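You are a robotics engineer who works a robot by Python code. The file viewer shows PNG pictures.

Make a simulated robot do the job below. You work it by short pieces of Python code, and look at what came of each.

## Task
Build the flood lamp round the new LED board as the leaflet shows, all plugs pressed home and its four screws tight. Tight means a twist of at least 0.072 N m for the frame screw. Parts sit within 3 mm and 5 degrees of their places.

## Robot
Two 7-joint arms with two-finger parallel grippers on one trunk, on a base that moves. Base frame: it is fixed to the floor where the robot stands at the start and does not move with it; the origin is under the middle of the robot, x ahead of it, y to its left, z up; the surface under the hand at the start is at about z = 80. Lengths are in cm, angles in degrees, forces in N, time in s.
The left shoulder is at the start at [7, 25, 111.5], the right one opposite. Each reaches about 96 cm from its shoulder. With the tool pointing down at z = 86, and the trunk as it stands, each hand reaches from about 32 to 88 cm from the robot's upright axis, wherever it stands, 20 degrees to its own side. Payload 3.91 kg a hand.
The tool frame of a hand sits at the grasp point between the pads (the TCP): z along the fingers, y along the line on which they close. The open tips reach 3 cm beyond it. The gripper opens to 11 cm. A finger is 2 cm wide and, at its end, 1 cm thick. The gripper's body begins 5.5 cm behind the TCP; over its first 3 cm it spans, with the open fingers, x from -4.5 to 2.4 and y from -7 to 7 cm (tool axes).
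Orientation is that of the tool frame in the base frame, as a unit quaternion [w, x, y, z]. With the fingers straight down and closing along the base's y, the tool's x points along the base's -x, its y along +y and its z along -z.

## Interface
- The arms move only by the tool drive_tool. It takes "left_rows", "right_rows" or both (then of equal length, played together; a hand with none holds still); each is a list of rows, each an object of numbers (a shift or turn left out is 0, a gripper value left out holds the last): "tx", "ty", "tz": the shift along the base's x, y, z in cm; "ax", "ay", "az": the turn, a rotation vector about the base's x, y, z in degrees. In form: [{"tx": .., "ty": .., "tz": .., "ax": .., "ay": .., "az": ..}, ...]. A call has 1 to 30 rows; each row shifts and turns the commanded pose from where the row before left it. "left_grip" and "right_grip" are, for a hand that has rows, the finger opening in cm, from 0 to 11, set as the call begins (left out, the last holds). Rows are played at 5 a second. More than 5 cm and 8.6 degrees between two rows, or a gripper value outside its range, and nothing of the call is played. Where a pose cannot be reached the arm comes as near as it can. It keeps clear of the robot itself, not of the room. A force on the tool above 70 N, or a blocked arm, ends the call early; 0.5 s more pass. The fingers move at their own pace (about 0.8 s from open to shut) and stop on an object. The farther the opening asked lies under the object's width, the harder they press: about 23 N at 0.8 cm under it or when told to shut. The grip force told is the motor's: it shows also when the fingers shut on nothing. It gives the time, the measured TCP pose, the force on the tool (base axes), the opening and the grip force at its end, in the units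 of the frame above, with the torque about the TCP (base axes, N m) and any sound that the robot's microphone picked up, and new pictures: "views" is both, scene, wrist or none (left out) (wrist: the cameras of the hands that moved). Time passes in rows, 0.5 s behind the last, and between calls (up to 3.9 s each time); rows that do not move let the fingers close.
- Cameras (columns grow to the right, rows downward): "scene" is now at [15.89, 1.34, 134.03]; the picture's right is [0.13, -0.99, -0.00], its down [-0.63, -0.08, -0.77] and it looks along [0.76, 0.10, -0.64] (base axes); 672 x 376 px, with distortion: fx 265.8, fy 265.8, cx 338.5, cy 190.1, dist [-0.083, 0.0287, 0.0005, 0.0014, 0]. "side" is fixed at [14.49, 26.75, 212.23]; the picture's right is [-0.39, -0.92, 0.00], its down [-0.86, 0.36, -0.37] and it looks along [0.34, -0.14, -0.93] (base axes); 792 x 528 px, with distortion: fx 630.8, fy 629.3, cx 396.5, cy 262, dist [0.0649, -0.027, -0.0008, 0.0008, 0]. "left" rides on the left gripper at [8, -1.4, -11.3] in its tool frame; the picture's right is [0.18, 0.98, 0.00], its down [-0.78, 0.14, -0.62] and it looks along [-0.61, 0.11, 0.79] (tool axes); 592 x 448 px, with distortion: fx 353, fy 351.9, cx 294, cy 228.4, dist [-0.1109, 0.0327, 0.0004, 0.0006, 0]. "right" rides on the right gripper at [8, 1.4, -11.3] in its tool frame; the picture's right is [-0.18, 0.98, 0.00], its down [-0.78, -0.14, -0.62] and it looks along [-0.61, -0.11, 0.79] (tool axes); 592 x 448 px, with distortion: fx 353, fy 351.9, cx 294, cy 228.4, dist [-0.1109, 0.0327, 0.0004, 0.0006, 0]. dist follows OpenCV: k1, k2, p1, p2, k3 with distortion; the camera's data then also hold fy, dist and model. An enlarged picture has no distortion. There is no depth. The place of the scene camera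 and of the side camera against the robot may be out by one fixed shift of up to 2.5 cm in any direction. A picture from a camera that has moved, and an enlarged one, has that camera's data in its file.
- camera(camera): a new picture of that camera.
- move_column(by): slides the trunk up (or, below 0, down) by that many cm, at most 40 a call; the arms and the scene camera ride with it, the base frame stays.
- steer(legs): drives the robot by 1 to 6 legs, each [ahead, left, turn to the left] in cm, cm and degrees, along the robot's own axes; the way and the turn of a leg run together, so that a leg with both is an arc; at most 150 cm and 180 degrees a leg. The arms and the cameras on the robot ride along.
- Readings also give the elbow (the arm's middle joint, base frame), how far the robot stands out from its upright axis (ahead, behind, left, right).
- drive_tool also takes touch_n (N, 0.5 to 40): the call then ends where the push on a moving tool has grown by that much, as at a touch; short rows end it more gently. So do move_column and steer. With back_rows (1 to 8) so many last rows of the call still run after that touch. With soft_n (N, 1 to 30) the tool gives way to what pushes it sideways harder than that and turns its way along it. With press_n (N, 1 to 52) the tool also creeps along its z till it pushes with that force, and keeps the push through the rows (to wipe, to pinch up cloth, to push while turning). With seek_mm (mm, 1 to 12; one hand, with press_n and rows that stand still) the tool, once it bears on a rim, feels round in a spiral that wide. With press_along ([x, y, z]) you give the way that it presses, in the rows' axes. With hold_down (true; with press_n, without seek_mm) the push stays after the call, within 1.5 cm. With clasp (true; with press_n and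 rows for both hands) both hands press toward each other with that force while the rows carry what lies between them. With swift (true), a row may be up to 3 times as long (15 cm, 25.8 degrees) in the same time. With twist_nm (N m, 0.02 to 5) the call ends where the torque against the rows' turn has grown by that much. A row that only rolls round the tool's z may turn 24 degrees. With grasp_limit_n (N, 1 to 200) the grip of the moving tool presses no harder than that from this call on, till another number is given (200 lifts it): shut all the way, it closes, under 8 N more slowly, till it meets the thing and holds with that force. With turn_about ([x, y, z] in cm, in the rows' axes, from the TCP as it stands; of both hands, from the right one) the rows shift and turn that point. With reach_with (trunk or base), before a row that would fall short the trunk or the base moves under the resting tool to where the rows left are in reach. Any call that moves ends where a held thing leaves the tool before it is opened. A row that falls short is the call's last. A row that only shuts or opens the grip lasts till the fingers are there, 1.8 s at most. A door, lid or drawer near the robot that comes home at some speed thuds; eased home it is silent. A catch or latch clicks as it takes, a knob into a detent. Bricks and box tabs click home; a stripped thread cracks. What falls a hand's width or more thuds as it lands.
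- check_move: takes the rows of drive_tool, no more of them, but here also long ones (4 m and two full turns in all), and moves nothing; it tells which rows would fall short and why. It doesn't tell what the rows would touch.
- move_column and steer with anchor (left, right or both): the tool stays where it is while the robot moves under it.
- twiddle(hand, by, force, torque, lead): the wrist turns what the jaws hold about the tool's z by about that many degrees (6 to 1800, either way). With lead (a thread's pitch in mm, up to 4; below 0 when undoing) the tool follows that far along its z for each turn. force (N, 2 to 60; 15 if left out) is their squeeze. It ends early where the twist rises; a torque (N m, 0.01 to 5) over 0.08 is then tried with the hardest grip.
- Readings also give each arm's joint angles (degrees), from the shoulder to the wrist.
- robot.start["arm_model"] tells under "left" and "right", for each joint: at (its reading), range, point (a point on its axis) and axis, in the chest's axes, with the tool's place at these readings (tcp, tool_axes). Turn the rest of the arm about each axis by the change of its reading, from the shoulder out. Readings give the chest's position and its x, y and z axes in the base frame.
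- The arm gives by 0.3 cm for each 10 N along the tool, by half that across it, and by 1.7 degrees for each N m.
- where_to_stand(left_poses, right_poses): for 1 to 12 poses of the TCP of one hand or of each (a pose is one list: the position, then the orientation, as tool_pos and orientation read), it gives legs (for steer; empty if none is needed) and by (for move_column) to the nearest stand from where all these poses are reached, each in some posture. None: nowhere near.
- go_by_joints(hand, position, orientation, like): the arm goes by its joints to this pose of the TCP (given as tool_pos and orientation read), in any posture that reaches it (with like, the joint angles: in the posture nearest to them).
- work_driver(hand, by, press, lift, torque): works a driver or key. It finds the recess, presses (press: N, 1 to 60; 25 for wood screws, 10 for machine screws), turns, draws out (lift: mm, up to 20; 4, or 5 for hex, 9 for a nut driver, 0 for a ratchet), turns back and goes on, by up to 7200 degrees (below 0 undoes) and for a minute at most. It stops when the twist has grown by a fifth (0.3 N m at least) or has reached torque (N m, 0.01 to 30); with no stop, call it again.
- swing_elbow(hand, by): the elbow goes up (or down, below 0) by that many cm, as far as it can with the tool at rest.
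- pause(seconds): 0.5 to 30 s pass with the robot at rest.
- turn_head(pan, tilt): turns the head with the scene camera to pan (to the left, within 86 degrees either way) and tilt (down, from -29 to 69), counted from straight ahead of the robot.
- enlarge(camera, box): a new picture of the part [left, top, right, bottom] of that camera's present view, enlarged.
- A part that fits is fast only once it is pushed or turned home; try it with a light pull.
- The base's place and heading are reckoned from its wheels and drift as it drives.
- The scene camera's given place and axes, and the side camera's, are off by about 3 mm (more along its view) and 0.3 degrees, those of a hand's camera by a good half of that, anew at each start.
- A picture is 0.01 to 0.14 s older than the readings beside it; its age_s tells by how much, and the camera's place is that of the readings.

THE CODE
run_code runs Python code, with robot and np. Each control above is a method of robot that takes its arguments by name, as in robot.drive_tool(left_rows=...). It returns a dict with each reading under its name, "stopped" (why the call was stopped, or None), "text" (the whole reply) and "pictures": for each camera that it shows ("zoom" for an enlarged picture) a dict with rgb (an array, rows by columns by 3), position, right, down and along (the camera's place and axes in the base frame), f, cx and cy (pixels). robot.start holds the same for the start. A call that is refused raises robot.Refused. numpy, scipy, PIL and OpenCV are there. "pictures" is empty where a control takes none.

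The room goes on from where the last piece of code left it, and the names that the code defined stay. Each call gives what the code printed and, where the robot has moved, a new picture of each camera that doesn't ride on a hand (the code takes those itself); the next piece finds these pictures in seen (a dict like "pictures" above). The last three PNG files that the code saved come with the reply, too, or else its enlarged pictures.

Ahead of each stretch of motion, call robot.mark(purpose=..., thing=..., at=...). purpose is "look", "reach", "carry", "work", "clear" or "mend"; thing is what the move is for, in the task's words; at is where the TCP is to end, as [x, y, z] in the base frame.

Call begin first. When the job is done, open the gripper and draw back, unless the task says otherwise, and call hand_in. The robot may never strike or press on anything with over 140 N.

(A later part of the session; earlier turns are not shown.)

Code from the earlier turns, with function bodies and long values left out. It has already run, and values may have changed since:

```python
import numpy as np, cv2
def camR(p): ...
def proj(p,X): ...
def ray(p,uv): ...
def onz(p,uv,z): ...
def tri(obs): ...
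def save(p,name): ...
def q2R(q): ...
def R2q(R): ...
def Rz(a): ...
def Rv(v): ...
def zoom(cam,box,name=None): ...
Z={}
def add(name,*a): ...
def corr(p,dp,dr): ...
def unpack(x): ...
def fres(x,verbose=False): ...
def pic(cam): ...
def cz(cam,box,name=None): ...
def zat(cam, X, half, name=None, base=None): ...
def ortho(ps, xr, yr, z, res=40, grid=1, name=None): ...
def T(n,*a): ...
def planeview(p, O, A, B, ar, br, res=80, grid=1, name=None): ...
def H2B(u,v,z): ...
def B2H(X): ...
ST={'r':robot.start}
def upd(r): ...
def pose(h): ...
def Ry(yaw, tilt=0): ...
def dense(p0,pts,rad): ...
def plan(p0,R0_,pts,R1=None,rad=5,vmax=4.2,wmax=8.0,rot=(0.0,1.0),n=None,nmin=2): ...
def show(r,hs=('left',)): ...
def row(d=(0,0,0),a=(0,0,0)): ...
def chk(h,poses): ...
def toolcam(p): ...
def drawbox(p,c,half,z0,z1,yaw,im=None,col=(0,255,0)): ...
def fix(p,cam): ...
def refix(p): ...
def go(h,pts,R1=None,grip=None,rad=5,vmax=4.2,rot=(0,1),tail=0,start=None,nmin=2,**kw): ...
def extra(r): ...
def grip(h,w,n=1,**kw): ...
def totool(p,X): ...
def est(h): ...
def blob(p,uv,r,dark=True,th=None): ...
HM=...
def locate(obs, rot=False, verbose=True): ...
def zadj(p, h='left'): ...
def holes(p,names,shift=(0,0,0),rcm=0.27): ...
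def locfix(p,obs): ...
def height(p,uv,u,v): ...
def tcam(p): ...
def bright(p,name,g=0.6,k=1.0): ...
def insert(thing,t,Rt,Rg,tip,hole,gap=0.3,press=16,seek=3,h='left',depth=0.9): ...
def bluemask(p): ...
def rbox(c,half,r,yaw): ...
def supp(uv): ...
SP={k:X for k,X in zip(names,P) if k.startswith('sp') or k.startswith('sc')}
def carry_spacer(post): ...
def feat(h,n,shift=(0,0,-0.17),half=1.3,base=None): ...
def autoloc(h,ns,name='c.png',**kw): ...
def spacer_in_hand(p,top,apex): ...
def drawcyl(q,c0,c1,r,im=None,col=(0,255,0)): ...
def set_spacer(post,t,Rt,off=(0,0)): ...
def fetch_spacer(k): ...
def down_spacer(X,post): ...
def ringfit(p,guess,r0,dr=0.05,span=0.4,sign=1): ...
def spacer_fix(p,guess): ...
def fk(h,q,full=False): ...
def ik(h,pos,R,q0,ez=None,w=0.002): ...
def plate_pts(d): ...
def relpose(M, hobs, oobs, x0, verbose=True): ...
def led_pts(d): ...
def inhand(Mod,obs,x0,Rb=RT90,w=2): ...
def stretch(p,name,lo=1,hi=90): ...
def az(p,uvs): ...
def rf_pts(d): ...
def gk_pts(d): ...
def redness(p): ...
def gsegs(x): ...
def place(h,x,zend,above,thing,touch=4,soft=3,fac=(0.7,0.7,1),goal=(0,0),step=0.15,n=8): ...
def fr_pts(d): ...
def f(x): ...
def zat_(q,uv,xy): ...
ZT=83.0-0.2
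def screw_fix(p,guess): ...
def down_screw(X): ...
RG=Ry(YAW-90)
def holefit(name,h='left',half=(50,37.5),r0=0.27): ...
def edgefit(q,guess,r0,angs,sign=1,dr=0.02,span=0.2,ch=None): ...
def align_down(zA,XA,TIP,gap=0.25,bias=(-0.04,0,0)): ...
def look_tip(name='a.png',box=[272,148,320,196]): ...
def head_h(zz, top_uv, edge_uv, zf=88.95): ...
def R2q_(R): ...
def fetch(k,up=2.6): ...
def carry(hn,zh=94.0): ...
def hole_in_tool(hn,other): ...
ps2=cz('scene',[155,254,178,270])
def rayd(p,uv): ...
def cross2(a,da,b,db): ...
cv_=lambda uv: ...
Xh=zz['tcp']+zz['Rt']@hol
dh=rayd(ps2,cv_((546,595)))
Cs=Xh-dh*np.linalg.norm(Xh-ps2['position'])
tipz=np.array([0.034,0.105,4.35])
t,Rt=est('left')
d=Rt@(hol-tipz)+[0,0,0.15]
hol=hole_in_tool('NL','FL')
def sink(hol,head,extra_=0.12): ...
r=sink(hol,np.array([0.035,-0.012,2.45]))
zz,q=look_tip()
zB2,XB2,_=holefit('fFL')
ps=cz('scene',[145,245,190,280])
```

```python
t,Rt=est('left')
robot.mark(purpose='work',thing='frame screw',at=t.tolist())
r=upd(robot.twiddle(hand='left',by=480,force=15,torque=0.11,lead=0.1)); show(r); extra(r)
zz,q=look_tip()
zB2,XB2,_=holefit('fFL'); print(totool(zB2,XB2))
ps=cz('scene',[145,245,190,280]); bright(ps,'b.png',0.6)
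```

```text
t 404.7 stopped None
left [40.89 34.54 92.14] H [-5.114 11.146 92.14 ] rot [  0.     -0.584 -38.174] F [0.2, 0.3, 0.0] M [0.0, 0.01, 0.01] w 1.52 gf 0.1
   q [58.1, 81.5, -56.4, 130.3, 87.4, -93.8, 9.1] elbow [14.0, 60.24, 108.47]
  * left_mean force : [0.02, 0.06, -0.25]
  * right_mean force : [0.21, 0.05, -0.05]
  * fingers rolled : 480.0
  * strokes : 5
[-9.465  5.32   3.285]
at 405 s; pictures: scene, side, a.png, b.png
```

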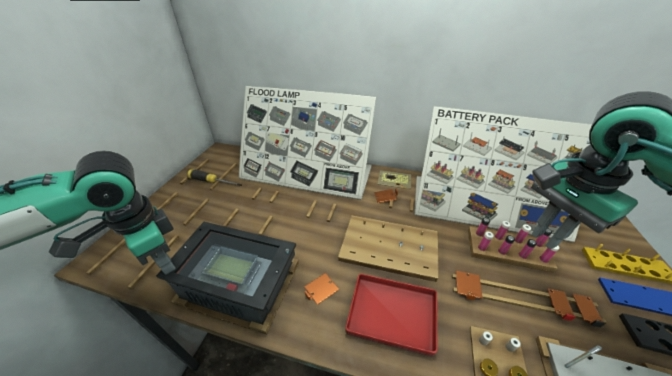

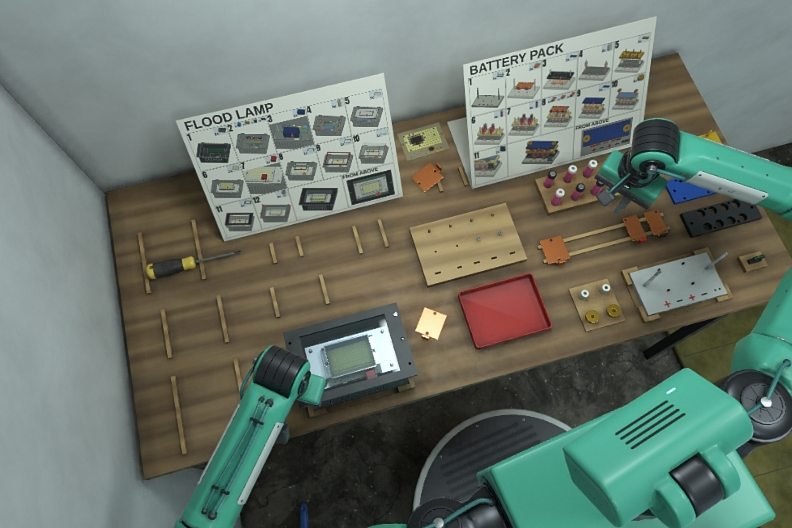

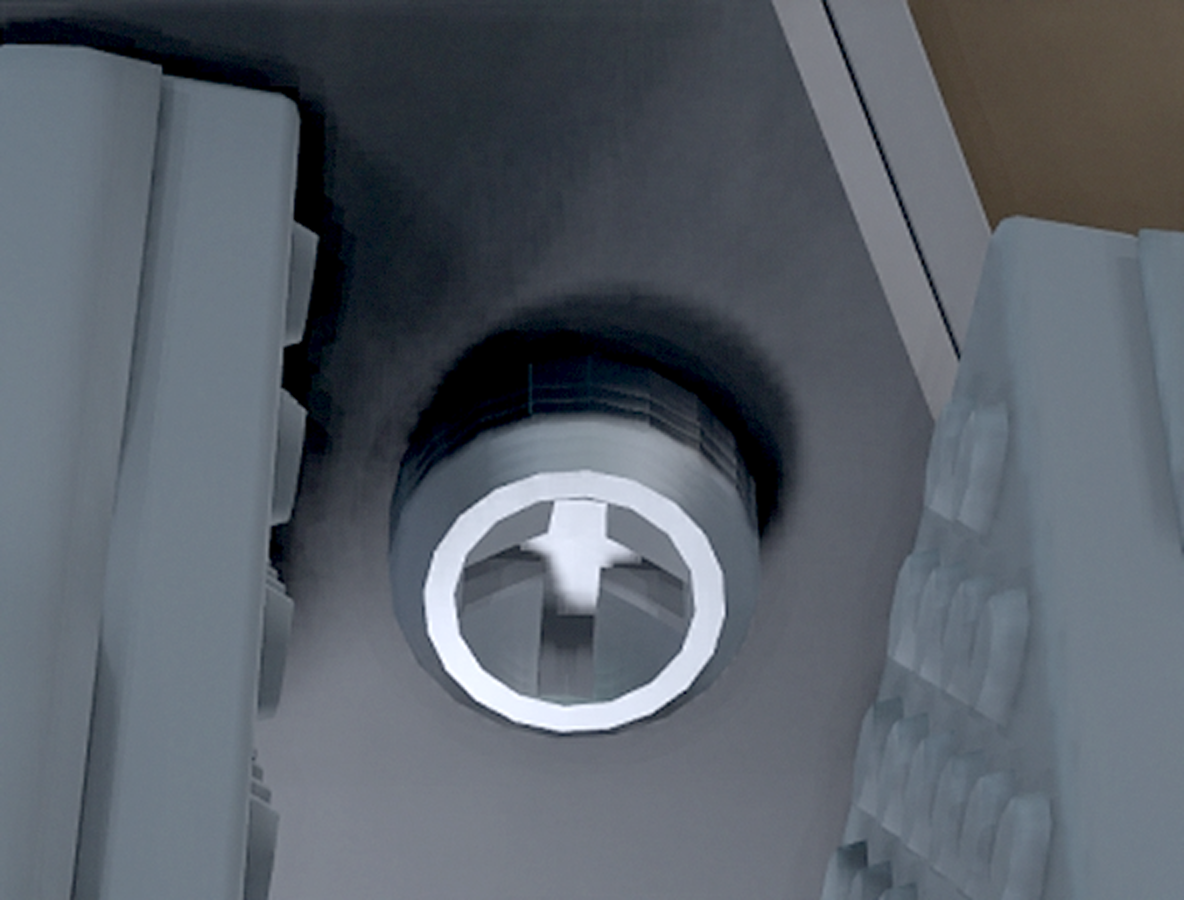

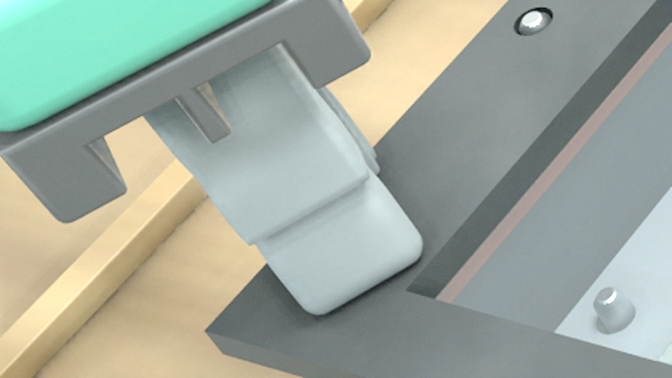

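```python
print(head_h(zz,(575,602),[(772,0),(935,420)]), totool(zz,np.r_[zz['tcp'][:2],88.95]))
print(head_h(zz,(575,602),[(772,0),(935,420)],zf=zz['tcp'][2]-3.12))
```

```text
(np.float64(0.58), array([-0.037,  0.001,  2.6  ])) [ 0.029 -0.011  3.179]
(np.float64(0.56), array([-0.014, -0.003,  2.56 ]))
at 405 s; pictures: none, as the robot has not moved
```

```python
t,Rt=est('left')
robot.mark(purpose='work',thing='frame screw',at=t.tolist())
r=upd(robot.twiddle(hand='left',by=1200,force=15,torque=0.105,lead=0.1)); show(r); extra(r)
zz,q=look_tip()
ps=cz('scene',[145,245,190,280]); bright(ps,'b.png',0.6)
```

```text
t 474.7 stopped it turns too hard, or the strokes slip, at about 0.10 N m
left [41.03 34.42 92.06] H [-4.96  11.045 92.06 ] rot [  0.511  -1.15  -91.617] F [-0.4, -0.7, -0.6] M [0.01, -0.01, -0.01] w 1.56 gf 0.1
   q [36.0, 77.4, -31.5, 130.5, 84.9, -99.5, -44.9] elbow [14.17, 59.82, 104.46]
  * left_mean force : [-0.03, 0.07, -0.08]
  * right_mean force : [0.08, 0.12, 0.15]
  * fingers rolled : 1115.0
  * strokes : 9
at 475 s; pictures: scene, side, a.png, b.png
```

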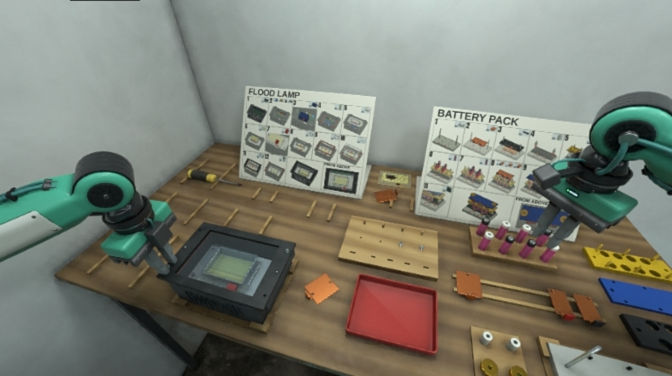

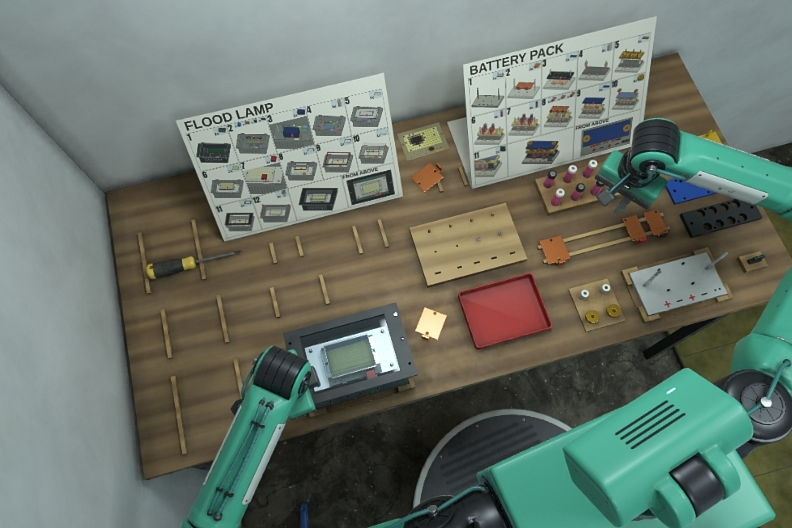

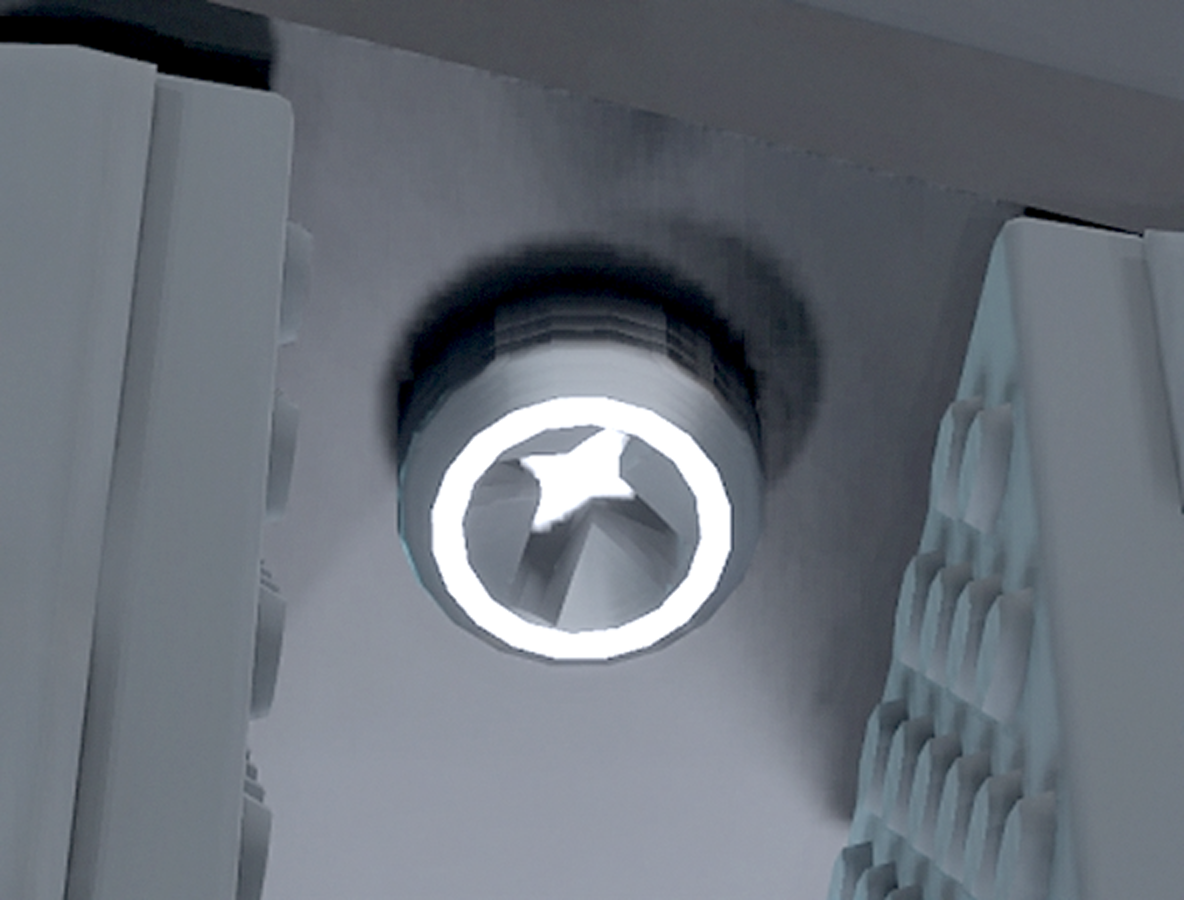

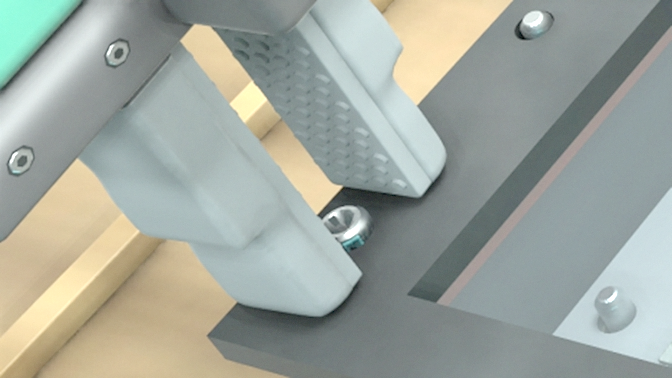

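```python
print(head_h(zz,(582,529),[(215,3),(1025,205)],zf=zz['tcp'][2]-3.15))
save(zoom('scene',[265,245,305,275]),'a.png')
z=zoom('side',[375,295,420,340]); bright(z,'b.png',0.7)
z=zoom('scene',[145,205,305,320]); bright(z,'c.png',0.7)
```

```text
(np.float64(0.44), array([ 0.101, -0.007,  2.71 ]))
at 475 s; pictures: a.png, b.png, c.png
```

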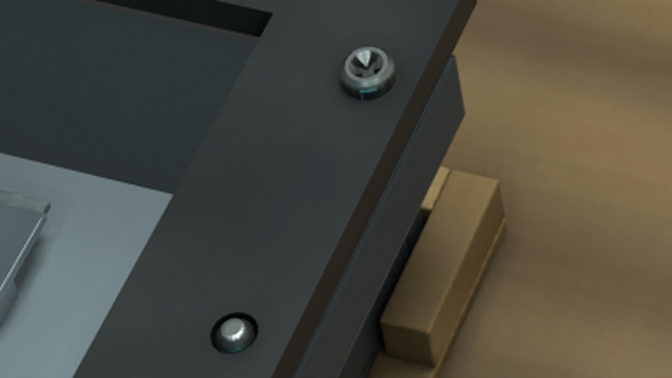

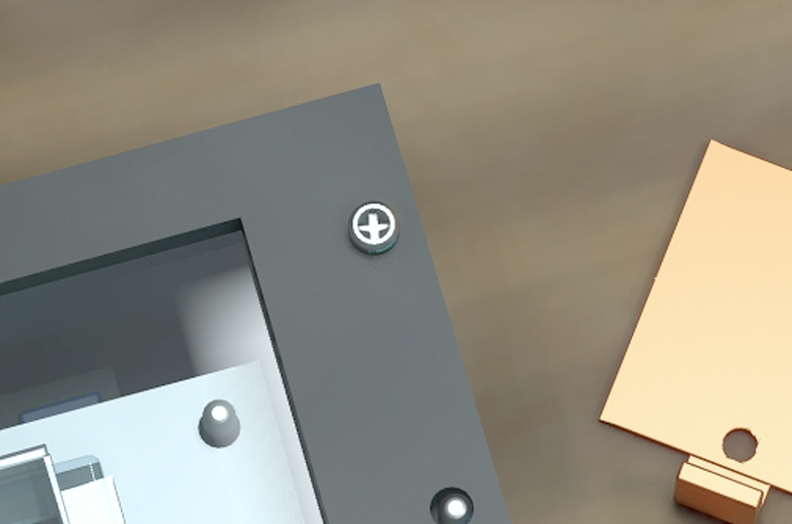

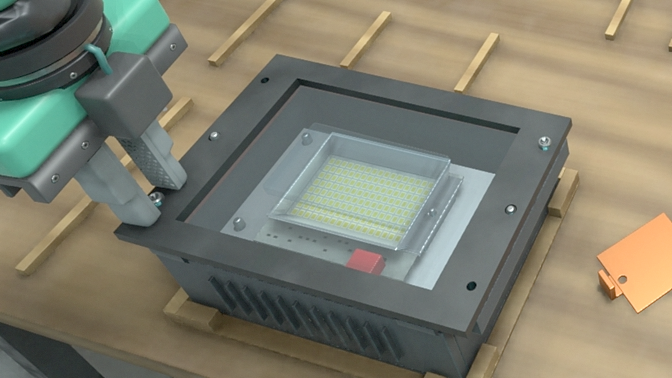

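```python
def jpath(k,up):
    t,Rt=est('left'); q0=np.array(ST['r']['left_joint angles'])
    qa,e,_=ik('left',t+up,Rt,q0); hov2=np.r_[np.array(SP[k][:2])+[0,0.1],88.0]
    qb,e2,el=ik('left',hov2,RG,np.array([88.8,16.4,-100.2,86.7,89.4,-79.4,-26.8]),ez=113.5)
    for s in np.linspace(0,1,11):
        a,b,pts=fk('left',qa+(qb-qa)*s,True); print(round(s,2),B2H(a),'tips',B2H(a+3*b[:,2]),'tilt',np.round(np.degrees(np.arccos(min(1,-b[2,2]))),1),'elbow',B2H(pts[3]))
jpath('sc3',np.array([0,0,2.6]))
```

```text
0.0 [-5.083 10.976 94.595] tips [-5.031 10.965 91.595] tilt 0.9 elbow [-33.991  32.657 104.21 ]
0.1 [-1.349  7.506 92.696] tips [-1.346  7.128 89.72 ] tilt 7.2 elbow [-29.741  31.451 101.404]
0.2 [ 2.273  3.278 91.222] tips [ 2.197  2.615 88.297] tilt 12.8 elbow [-25.082  29.664  99.491]
0.3 [ 5.599 -1.555 90.155] tips [ 5.423 -2.41  87.285] tilt 16.9 elbow [-20.231  27.315  98.53 ]
0.4 [ 8.491 -6.786 89.426] tips [ 8.208 -7.741 86.595] tilt 19.4 elbow [-15.409  24.437  98.527]
0.5 [ 10.884 -12.175  88.929] tips [ 10.507 -13.137  86.112] tilt 20.1 elbow [-10.835  21.07   99.44 ]
0.6 [ 12.802 -17.466  88.559] tips [ 12.366 -18.351  85.726] tilt 19.2 elbow [ -6.706  17.261 101.183]
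0.7 [ 14.359 -22.419  88.242] tips [ 13.917 -23.156  85.367] tilt 16.6 elbow [ -3.199  13.069 103.626]
0.8 [ 15.739 -26.842  87.971] tips [ 15.362 -27.372  85.042] tilt 12.5 elbow [ -0.452   8.557 106.611]
0.9 [ 17.159 -30.615  87.831] tips [ 16.927 -30.894  84.853] tilt 6.9 elbow [  1.434   3.796 109.954]
1.0 [ 18.816 -33.714  88.   ] tips [ 18.816 -33.714  85.   ] tilt 0.0 elbow [  2.403  -1.139 113.457]
at 475 s; pictures: none, as the robot has not moved
```

```python
def to_holder(k):
    t,Rt=est('left'); q0=np.array(ST['r']['left_joint angles'])
    hov2=np.r_[np.array(SP[k][:2])+[0,0.1],88.0]
    qb,e2,el=ik('left',hov2,RG,np.array([88.8,16.4,-100.2,86.7,89.4,-79.4,-26.8]),ez=113.5)
    for s in np.linspace(0,1,21):
        a,b,pts=fk('left',q0+(qb-q0)*s,True); tp=B2H(a+3*b[:,2])
        assert (tp[2]>90.6 or tp[1]>15 or tp[1]<-15 or tp[0]>10.5) and tp[2]>84.6 and pts[3][2]>100,(s,tp,pts[3])
    robot.mark(purpose='reach',thing='frame screw',at=hov2.tolist())
    r=upd(robot.go_by_joints(hand='left',position=hov2.tolist(),orientation=R2q_(RG),like=qb.tolist())); show(r); extra(r)
    Z['w2']=zadj(cz('left',[245,105,345,180])); 
    X=screw_fix(Z['w2'],np.r_[np.array(SP[k][:2])+[0.1,0.05],ZT])
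    im=(np.clip(Z['w2']['rgb']/255.,0,1)**0.8*255).astype(np.uint8); save(drawcyl(Z['w2'],X,X,0.285,im=im),'a.png'); return X
t,Rt=est('left'); mid=H2B(7.0,-12.5,95.0)
robot.mark(purpose='reach',thing='frame screw',at=mid.tolist())
r=go('left',[t+[0,0,2.8],mid],RG,grip=2.4,rad=1.5,vmax=4.2,start=(t,Rt),rot=(0.15,1))
X=to_holder('sc3')
```

```text
t 477.9 stopped None
left [50.    9.66 95.16] H [  7.042 -12.396  95.16 ] rot [ -0.13   -0.13  -97.542] F [-0.1, 0.2, 0.0] M [0.01, 0.0, -0.05] w 2.35 gf 0.1
   q [80.6, 38.7, -75.1, 116.3, 87.2, -101.0, -21.4] elbow [39.14, 44.63, 107.22]
t 479.9 stopped None
left [ 59.   -12.86  87.93] H [ 18.794 -33.61   87.93 ] rot [ -0.259   0.259 -97.38 ] F [0.2, 0.2, -0.7] M [0.0, -0.04, -0.03] w 2.35 gf 0.0
   q [89.9, 4.3, -97.7, 79.1, 91.4, -82.4, -22.7] elbow [47.1, 22.21, 112.24]
recess rim [325.057 313.088] 4.75 [ 18.974 -33.878  82.8  ] [-0.149  0.282  5.222]
at 480 s; pictures: scene, side, a.png
```

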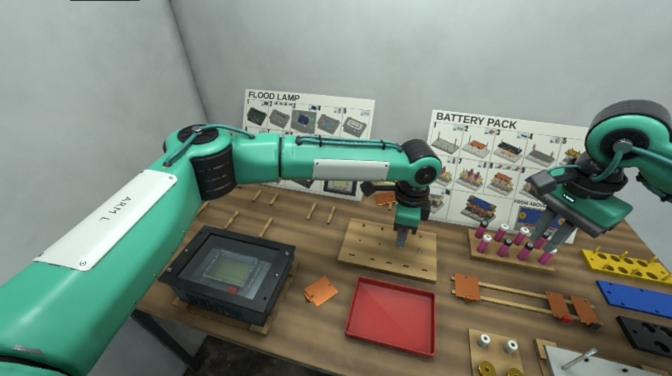

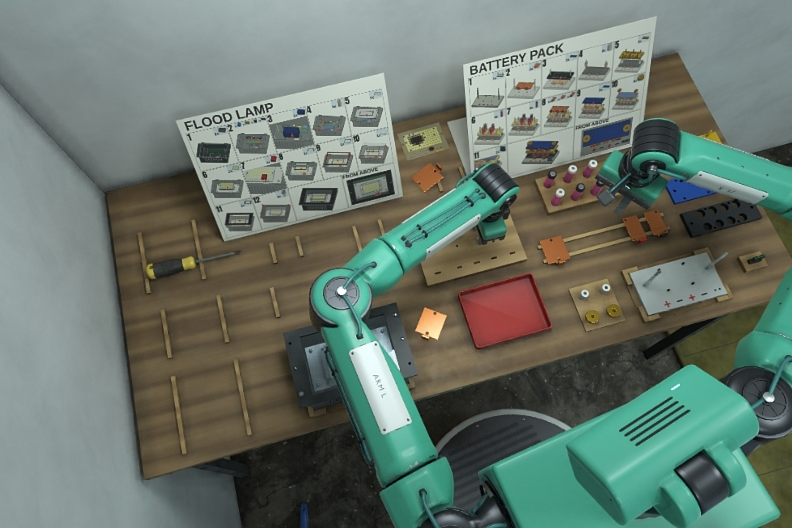

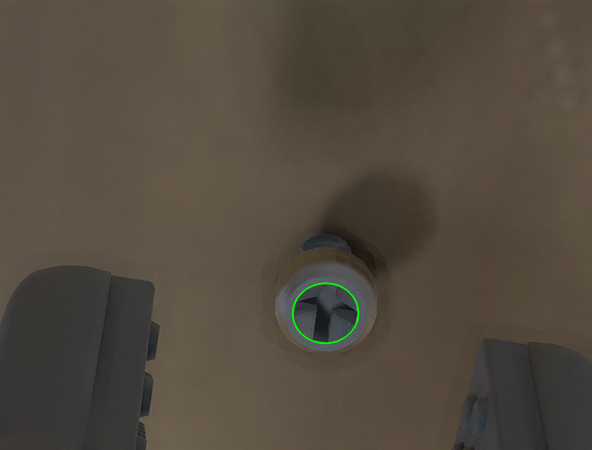

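```python
X2,o=down_screw(X)
```

```text
t 481.4 stopped None
left [ 59.08 -13.06  85.23] H [ 18.898 -33.799  85.23 ] rot [ -0.259   0.259 -97.38 ] F [0.2, -0.2, 0.7] M [0.0, -0.01, -0.01] w 2.35 gf 0.0
   q [87.5, 3.7, -98.7, 77.8, 89.5, -80.8, -23.2] elbow [47.12, 21.84, 110.01]
recess rim [301.324 308.928] 4.37 [ 18.9   -33.863  82.8  ] [-0.021  0.035  2.473]
at 481 s; pictures: scene, side, a.png
```

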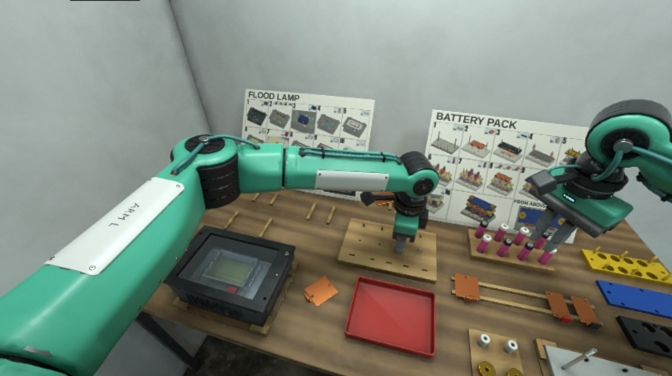

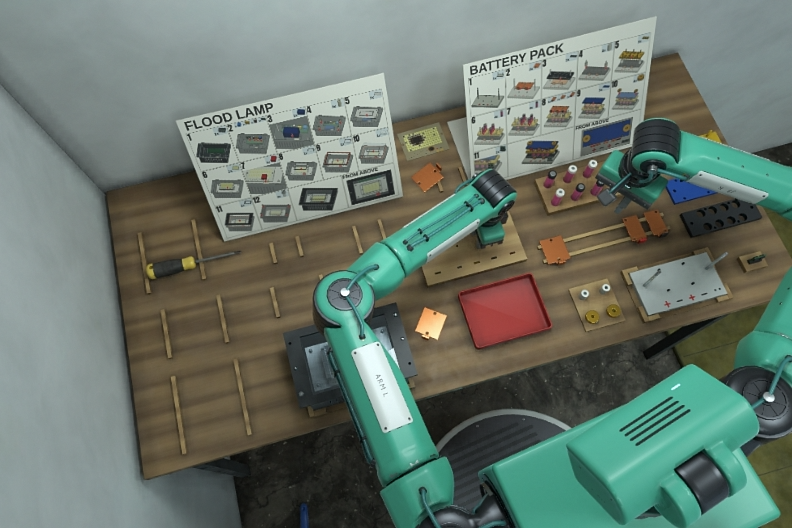

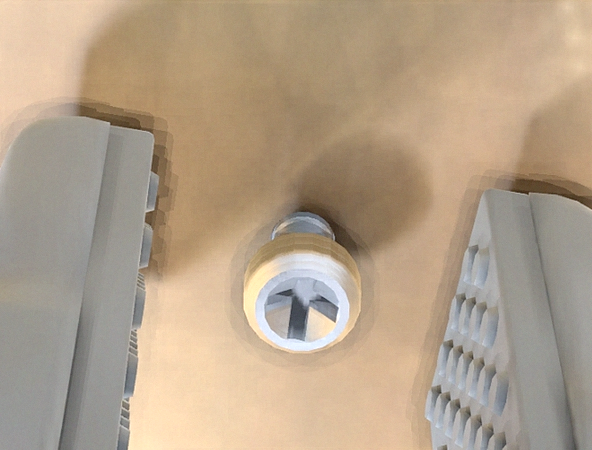

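```python
zz,q=carry('NR',zh=93.8)
hol=hole_in_tool('NR','FR') if False else None
ps=cz('scene',[235,275,280,310]); bright(ps,'c.png',0.6)
```

```text
t 482.0 stopped None
left [ 59.18 -13.03  85.12] H [ 18.994 -33.756  85.12 ] rot [ -0.     0.13 -97.38] F [-0.1, 0.4, 0.4] M [-0.05, 0.01, -0.01] w 0.8 gf 22.3
   q [87.5, 3.7, -98.7, 77.7, 89.3, -80.8, -23.2] elbow [46.69, 21.62, 110.38]
  * left_mean force : [-0.43, -0.24, -0.15]
  * right_mean force : [-0.07, -0.05, 0.04]
t 485.1 stopped None
left [38.13 12.79 93.92] H [ -5.126 -10.778  93.92 ] rot [ -0.     -0.129 -96.971] F [-0.4, -0.2, 0.3] M [-0.04, -0.02, 0.02] w 0.8 gf 22.7
   q [96.3, 48.8, -94.4, 137.4, 92.8, -87.1, -8.5] elbow [34.71, 49.89, 114.63]
at 485 s; pictures: scene, side, b.png, a.png, c.png
```

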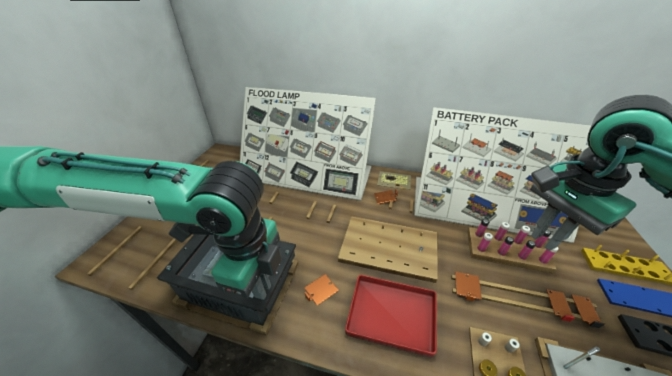

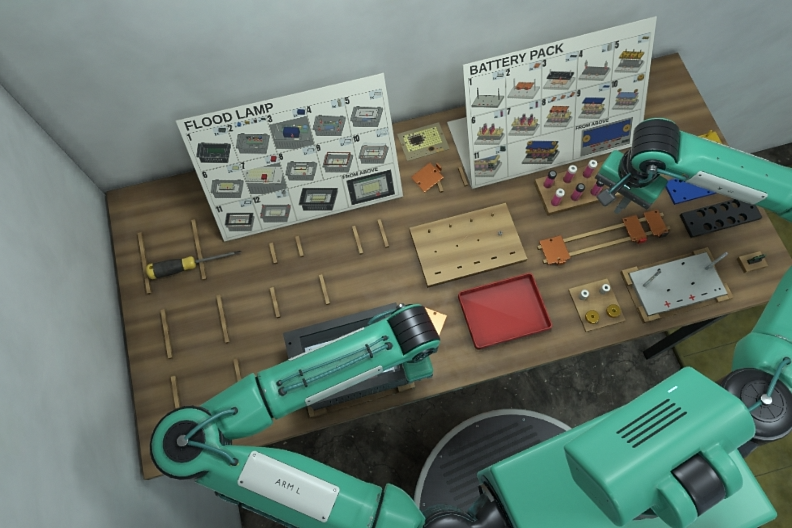

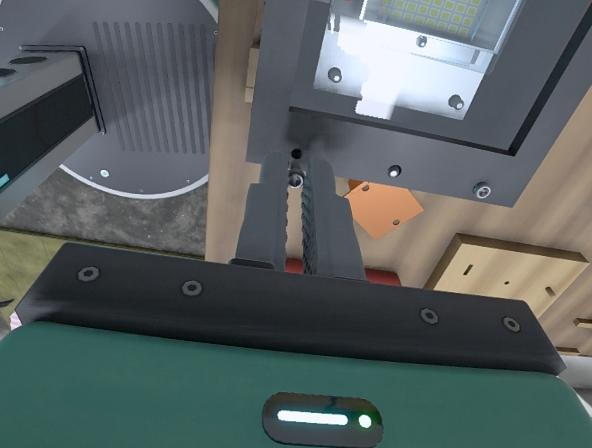

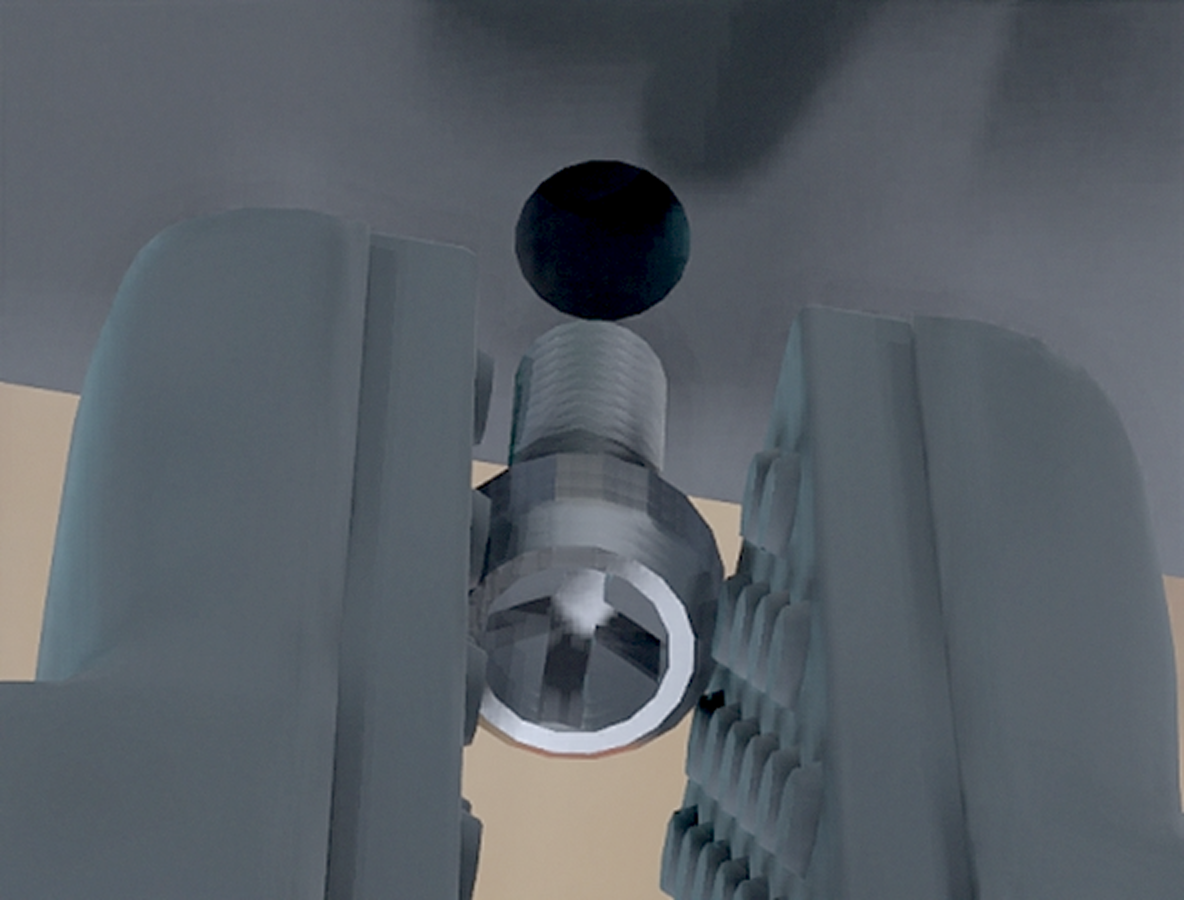

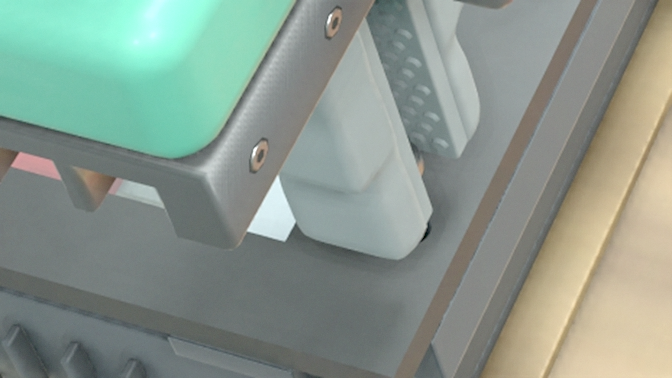

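```python
def hole_in_tool2(hn,other):
    zA,XA,sA=holefit('f'+hn)
    HM['t'+other]=(HM['h'+other][0],HM['h'+other][1],89.15+0.42)
    zB,XB,sB=holefit('t'+other,r0=0.285)
    k=10.355/np.linalg.norm((XA-XB)[:2]); C=zA['position']
    im=(np.clip(zB['rgb']/255.,0,1)**0.6*255).astype(np.uint8); save(drawcyl(zB,XB,XB,0.285,im=im),'b.png')
    XA=C+(XA-C)*k; print('scores',round(float(sA),1),round(float(sB),1),'scale',round(k,4),'hole in tool',totool(zA,XA))
    return totool(zA,XA)
hol=hole_in_tool2('NR','FR')
head=onz(q,np.array([574.,650.])/2,2.45); tip=onz(q,np.array([591.,388.])/2,4.124); print('head',head,'tip',tip)
im=(np.clip((zz['rgb'].astype(float)-8)/200,0,1)**0.6*255).astype(np.uint8)
im=drawcyl(q,tip,tip,0.245,im=im,col=(255,0,0)); im=drawcyl(q,head,head,0.36,im=im,col=(0,0,255)); im=drawcyl(q,hol,hol,0.285,im=im); save(im,'a.png')
```

```text
scores 5.5 9.1 scale 1.0095 hole in tool [0.005 0.085 5.172]
head [-0.012 -0.016  2.45 ] tip [-0.008  0.043  4.124]
at 485 s; pictures: b.png, a.png
```

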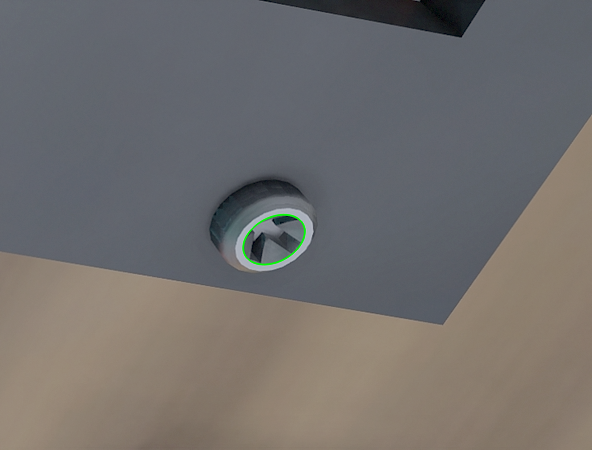

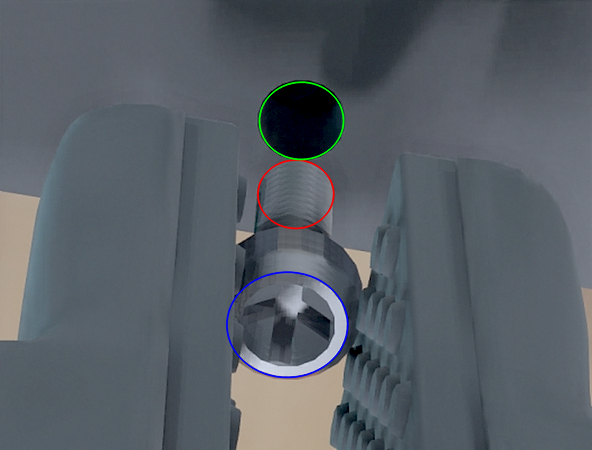

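```python
hol=np.array([0.035,0.08,5.11]); tipz=np.array([-0.008,0.05,4.35])
t,Rt=est('left'); d=Rt@(hol-tipz)+[0,0,0.15]; print(d)
robot.mark(purpose='carry',thing='frame screw',at=(t+d).tolist())
r=upd(robot.drive_tool(left_rows=[row((d[0]*0.6,d[1]*0.6,d[2]*0.5)),row((d[0]*0.4,d[1]*0.4,d[2]*0.5))])); show(r)
zz,q=look_tip(); hol=hole_in_tool2('NR','FR')
```

```text
[ 0.037  0.038 -0.61 ]
t 485.8 stopped None
left [38.2  12.84 93.19] H [ -5.063 -10.72   93.19 ] rot [  0.259  -0.129 -96.971] F [0.4, -0.6, 0.6] M [0.0, 0.01, -0.01] w 0.8 gf 22.8
   q [95.5, 48.8, -94.9, 137.3, 91.6, -86.7, -8.6] elbow [34.74, 49.82, 114.22]
scores 2.1 8.8 scale 1.0379 hole in tool [0.093 0.275 4.855]
at 486 s; pictures: scene, side, a.png, b.png
```

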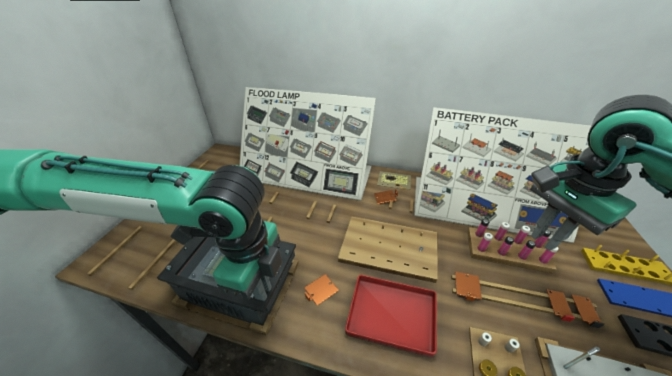

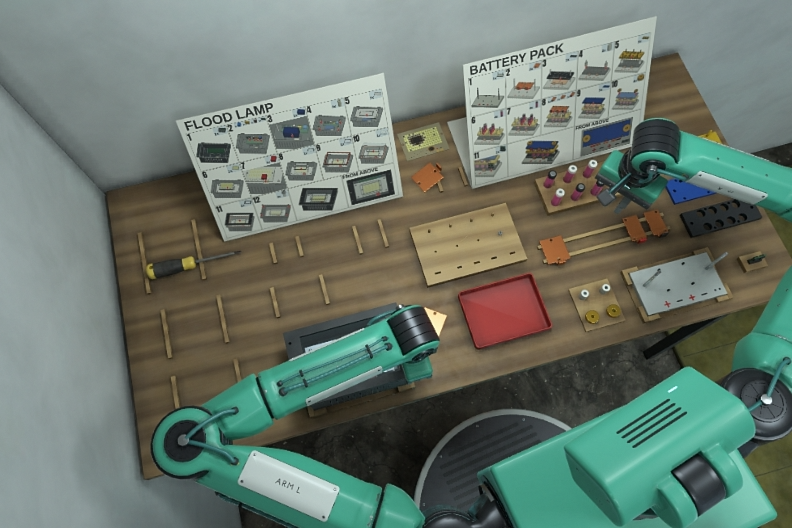

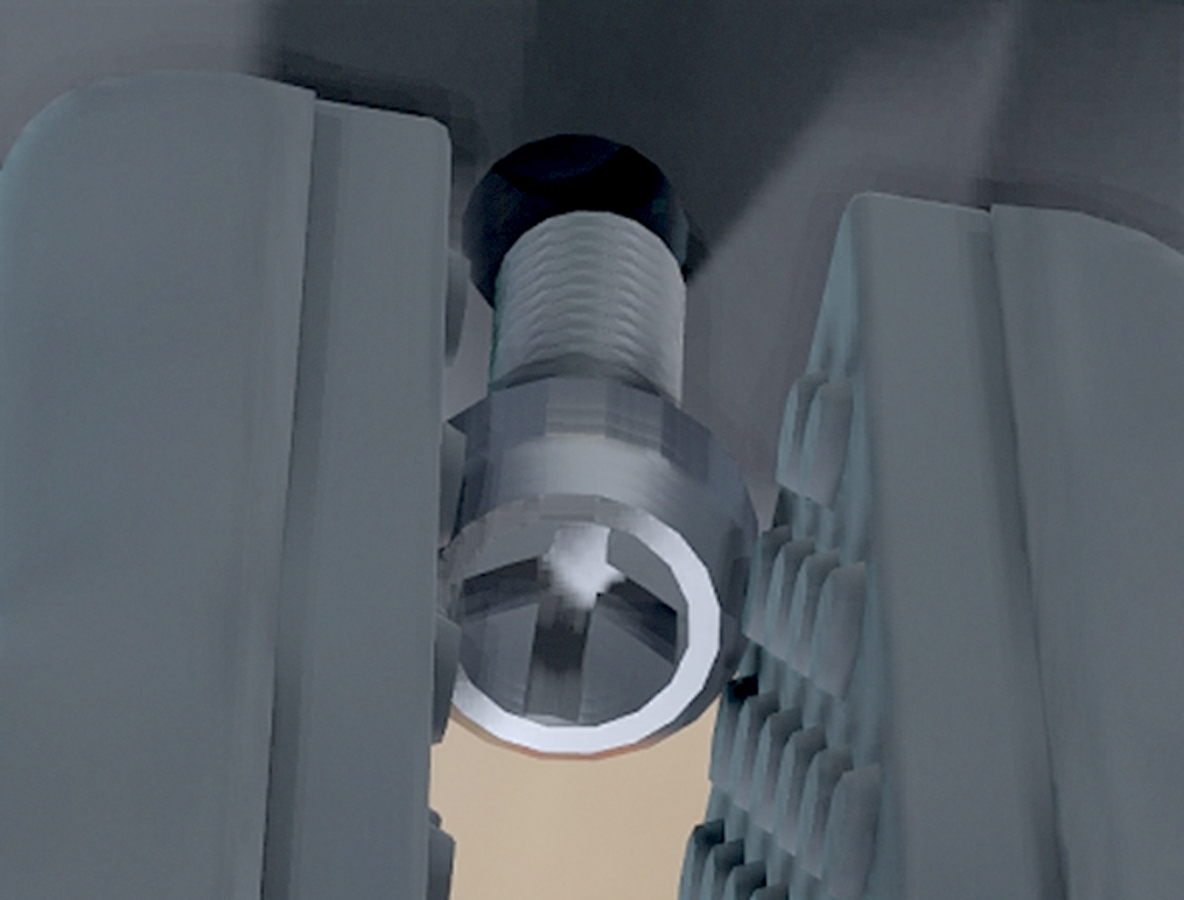

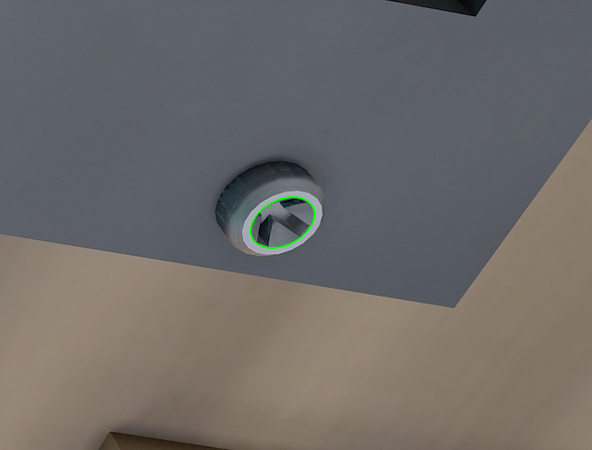

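```python
def hole_manual(zz,uv,other):
    XA=onz(zz,np.array(uv)/2.,88.95)
    HM['t'+other]=(HM['h'+other][0],HM['h'+other][1],89.15+0.42)
    zB,XB,sB=holefit('t'+other,r0=0.285)
    k=10.355/np.linalg.norm((XA-XB)[:2]); C=zz['position']; XA=C+(XA-C)*k
    print('score',sB,'scale',k,'hole',totool(zz,XA)); return totool(zz,XA)
hol=hole_manual(zz,(576,235),'FR')
print(onz(q,np.array([576,235.])/2,4.5))
```

```text
score 8.88497 scale 1.0158886414177302 hole [-0.04   0.011  4.516]
[-0.033  0.008  4.5  ]
at 486 s; pictures: 800_zoom.png
```

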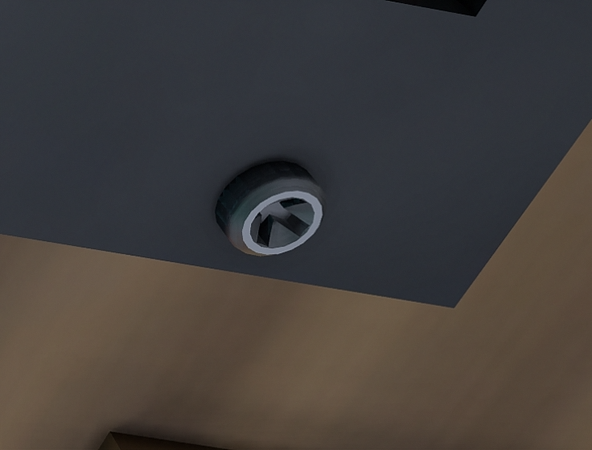

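```python
t,Rt=est('left'); dz=1.36
l0=Rt@np.array([0,-0.035,0]); l1=Rt@np.array([0,0.045,0])
w=np.array([0.08,0.15,0.16,0.16,0.15,0.13,0.09,0.08]); w0=[1,0,0,0,0,0,0,0]; w1=[0,0,0,0.3,0.4,0.3,0,0]
robot.mark(purpose='carry',thing='frame screw',at=(t+[0,0,-dz]).tolist())
r=upd(robot.drive_tool(left_rows=[row((l0[0]*b+l1[0]*c,l0[1]*b+l1[1]*c,-dz*a)) for a,b,c in zip(w,w0,w1)],touch_n=5)); show(r); extra(r)
zz,q=look_tip()
zB,XB,sB=holefit('tFR',r0=0.285); print(totool(zB,XB))
```

```text
t 487.8 stopped stopped in row 7 (left hand): the force on the tool changed by as much as was asked; the commanded pose now lies on the row's line, as far along as the tool got
left [38.07 12.85 92.09] H [ -5.193 -10.726  92.09 ] rot [  0.129  -0.129 -96.971] F [0.0, 2.4, 0.7] M [0.03, 0.03, 0.01] w 0.8 gf 22.8
   q [94.3, 48.7, -95.8, 137.4, 89.7, -86.2, -8.4] elbow [34.78, 49.97, 113.87]
  * stopped in row 7 (left hand) : the force on the tool changed by as much as was asked; the commanded pose now lies on the row's line, as far along as the tool got
[-0.092 10.274  2.776]
at 488 s; pictures: scene, side, a.png
```

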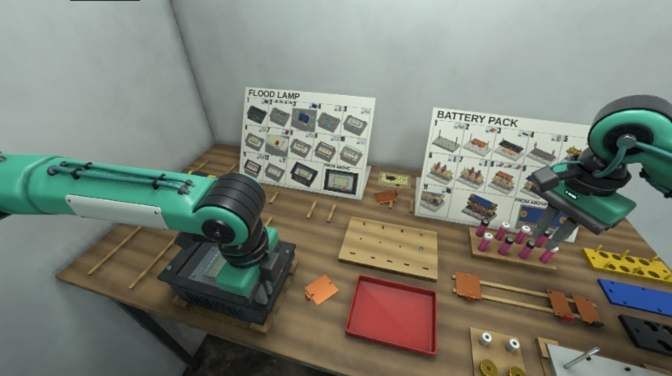

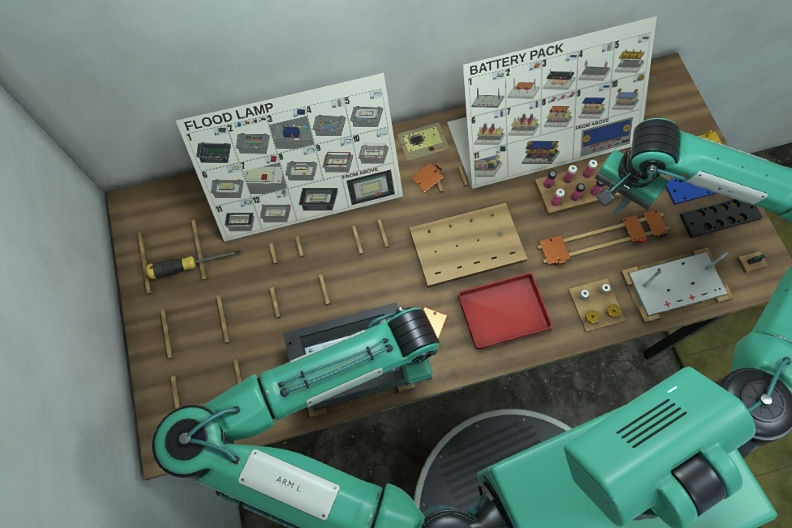

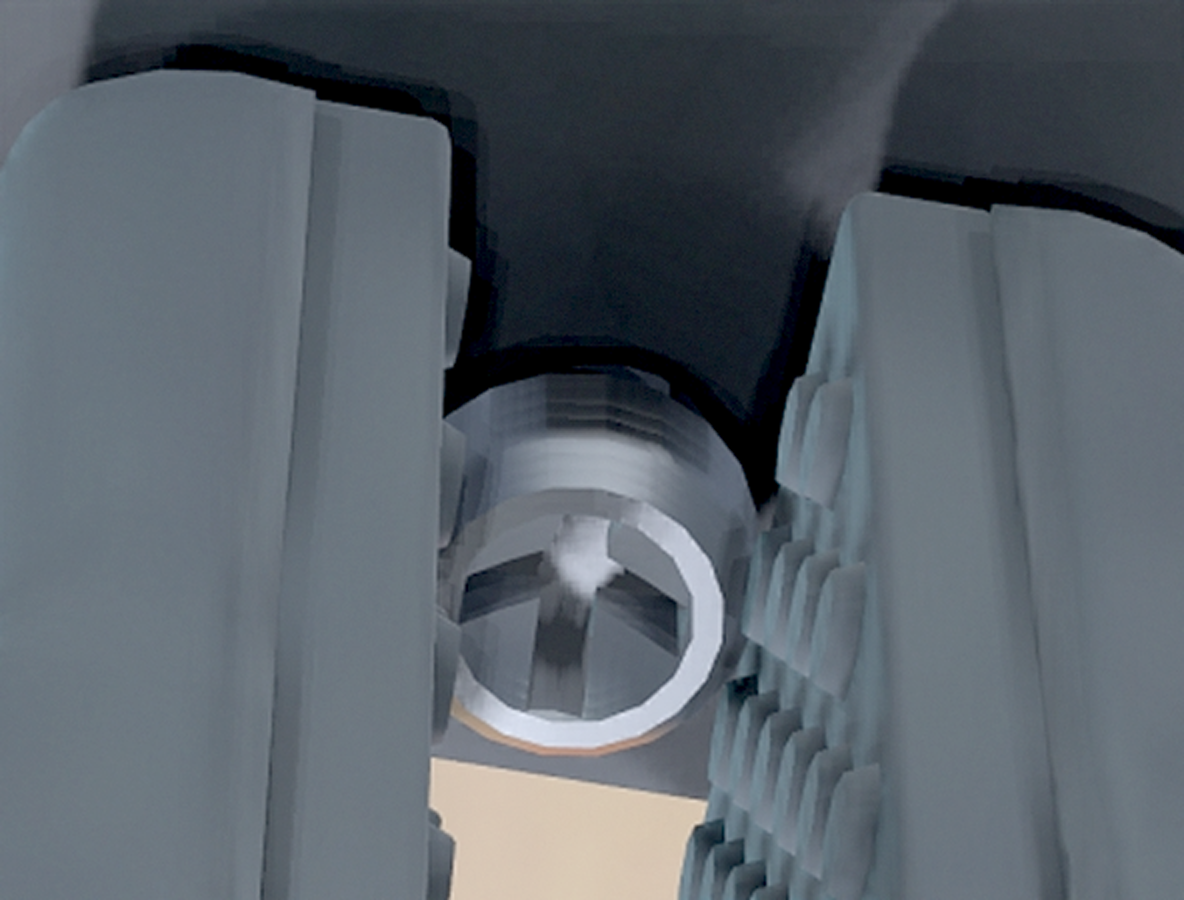

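```python
t,Rt=est('left')
robot.mark(purpose='work',thing='frame screw',at=t.tolist())
r=upd(robot.twiddle(hand='left',by=1800,force=15,torque=0.1,lead=0.2)); show(r); extra(r)
zz,q=look_tip()
```

```text
t 550.4 stopped None
left [38.03 12.7  92.04] H [ -5.214 -10.88   92.04 ] rot [  0.419  -0.279 122.102] F [0.0, -0.5, -0.4] M [0.01, 0.03, 0.0] w 1.58 gf 0.1
   q [68.7, 45.9, -68.8, 137.2, 83.9, -104.9, -150.2] elbow [34.37, 48.68, 102.26]
  * left_mean force : [0.19, 0.33, -0.42]
  * right_mean force : [0.1, -0.07, -0.06]
  * fingers rolled : 1220.0
  * strokes : 8
at 550 s; pictures: scene, side, a.png
```

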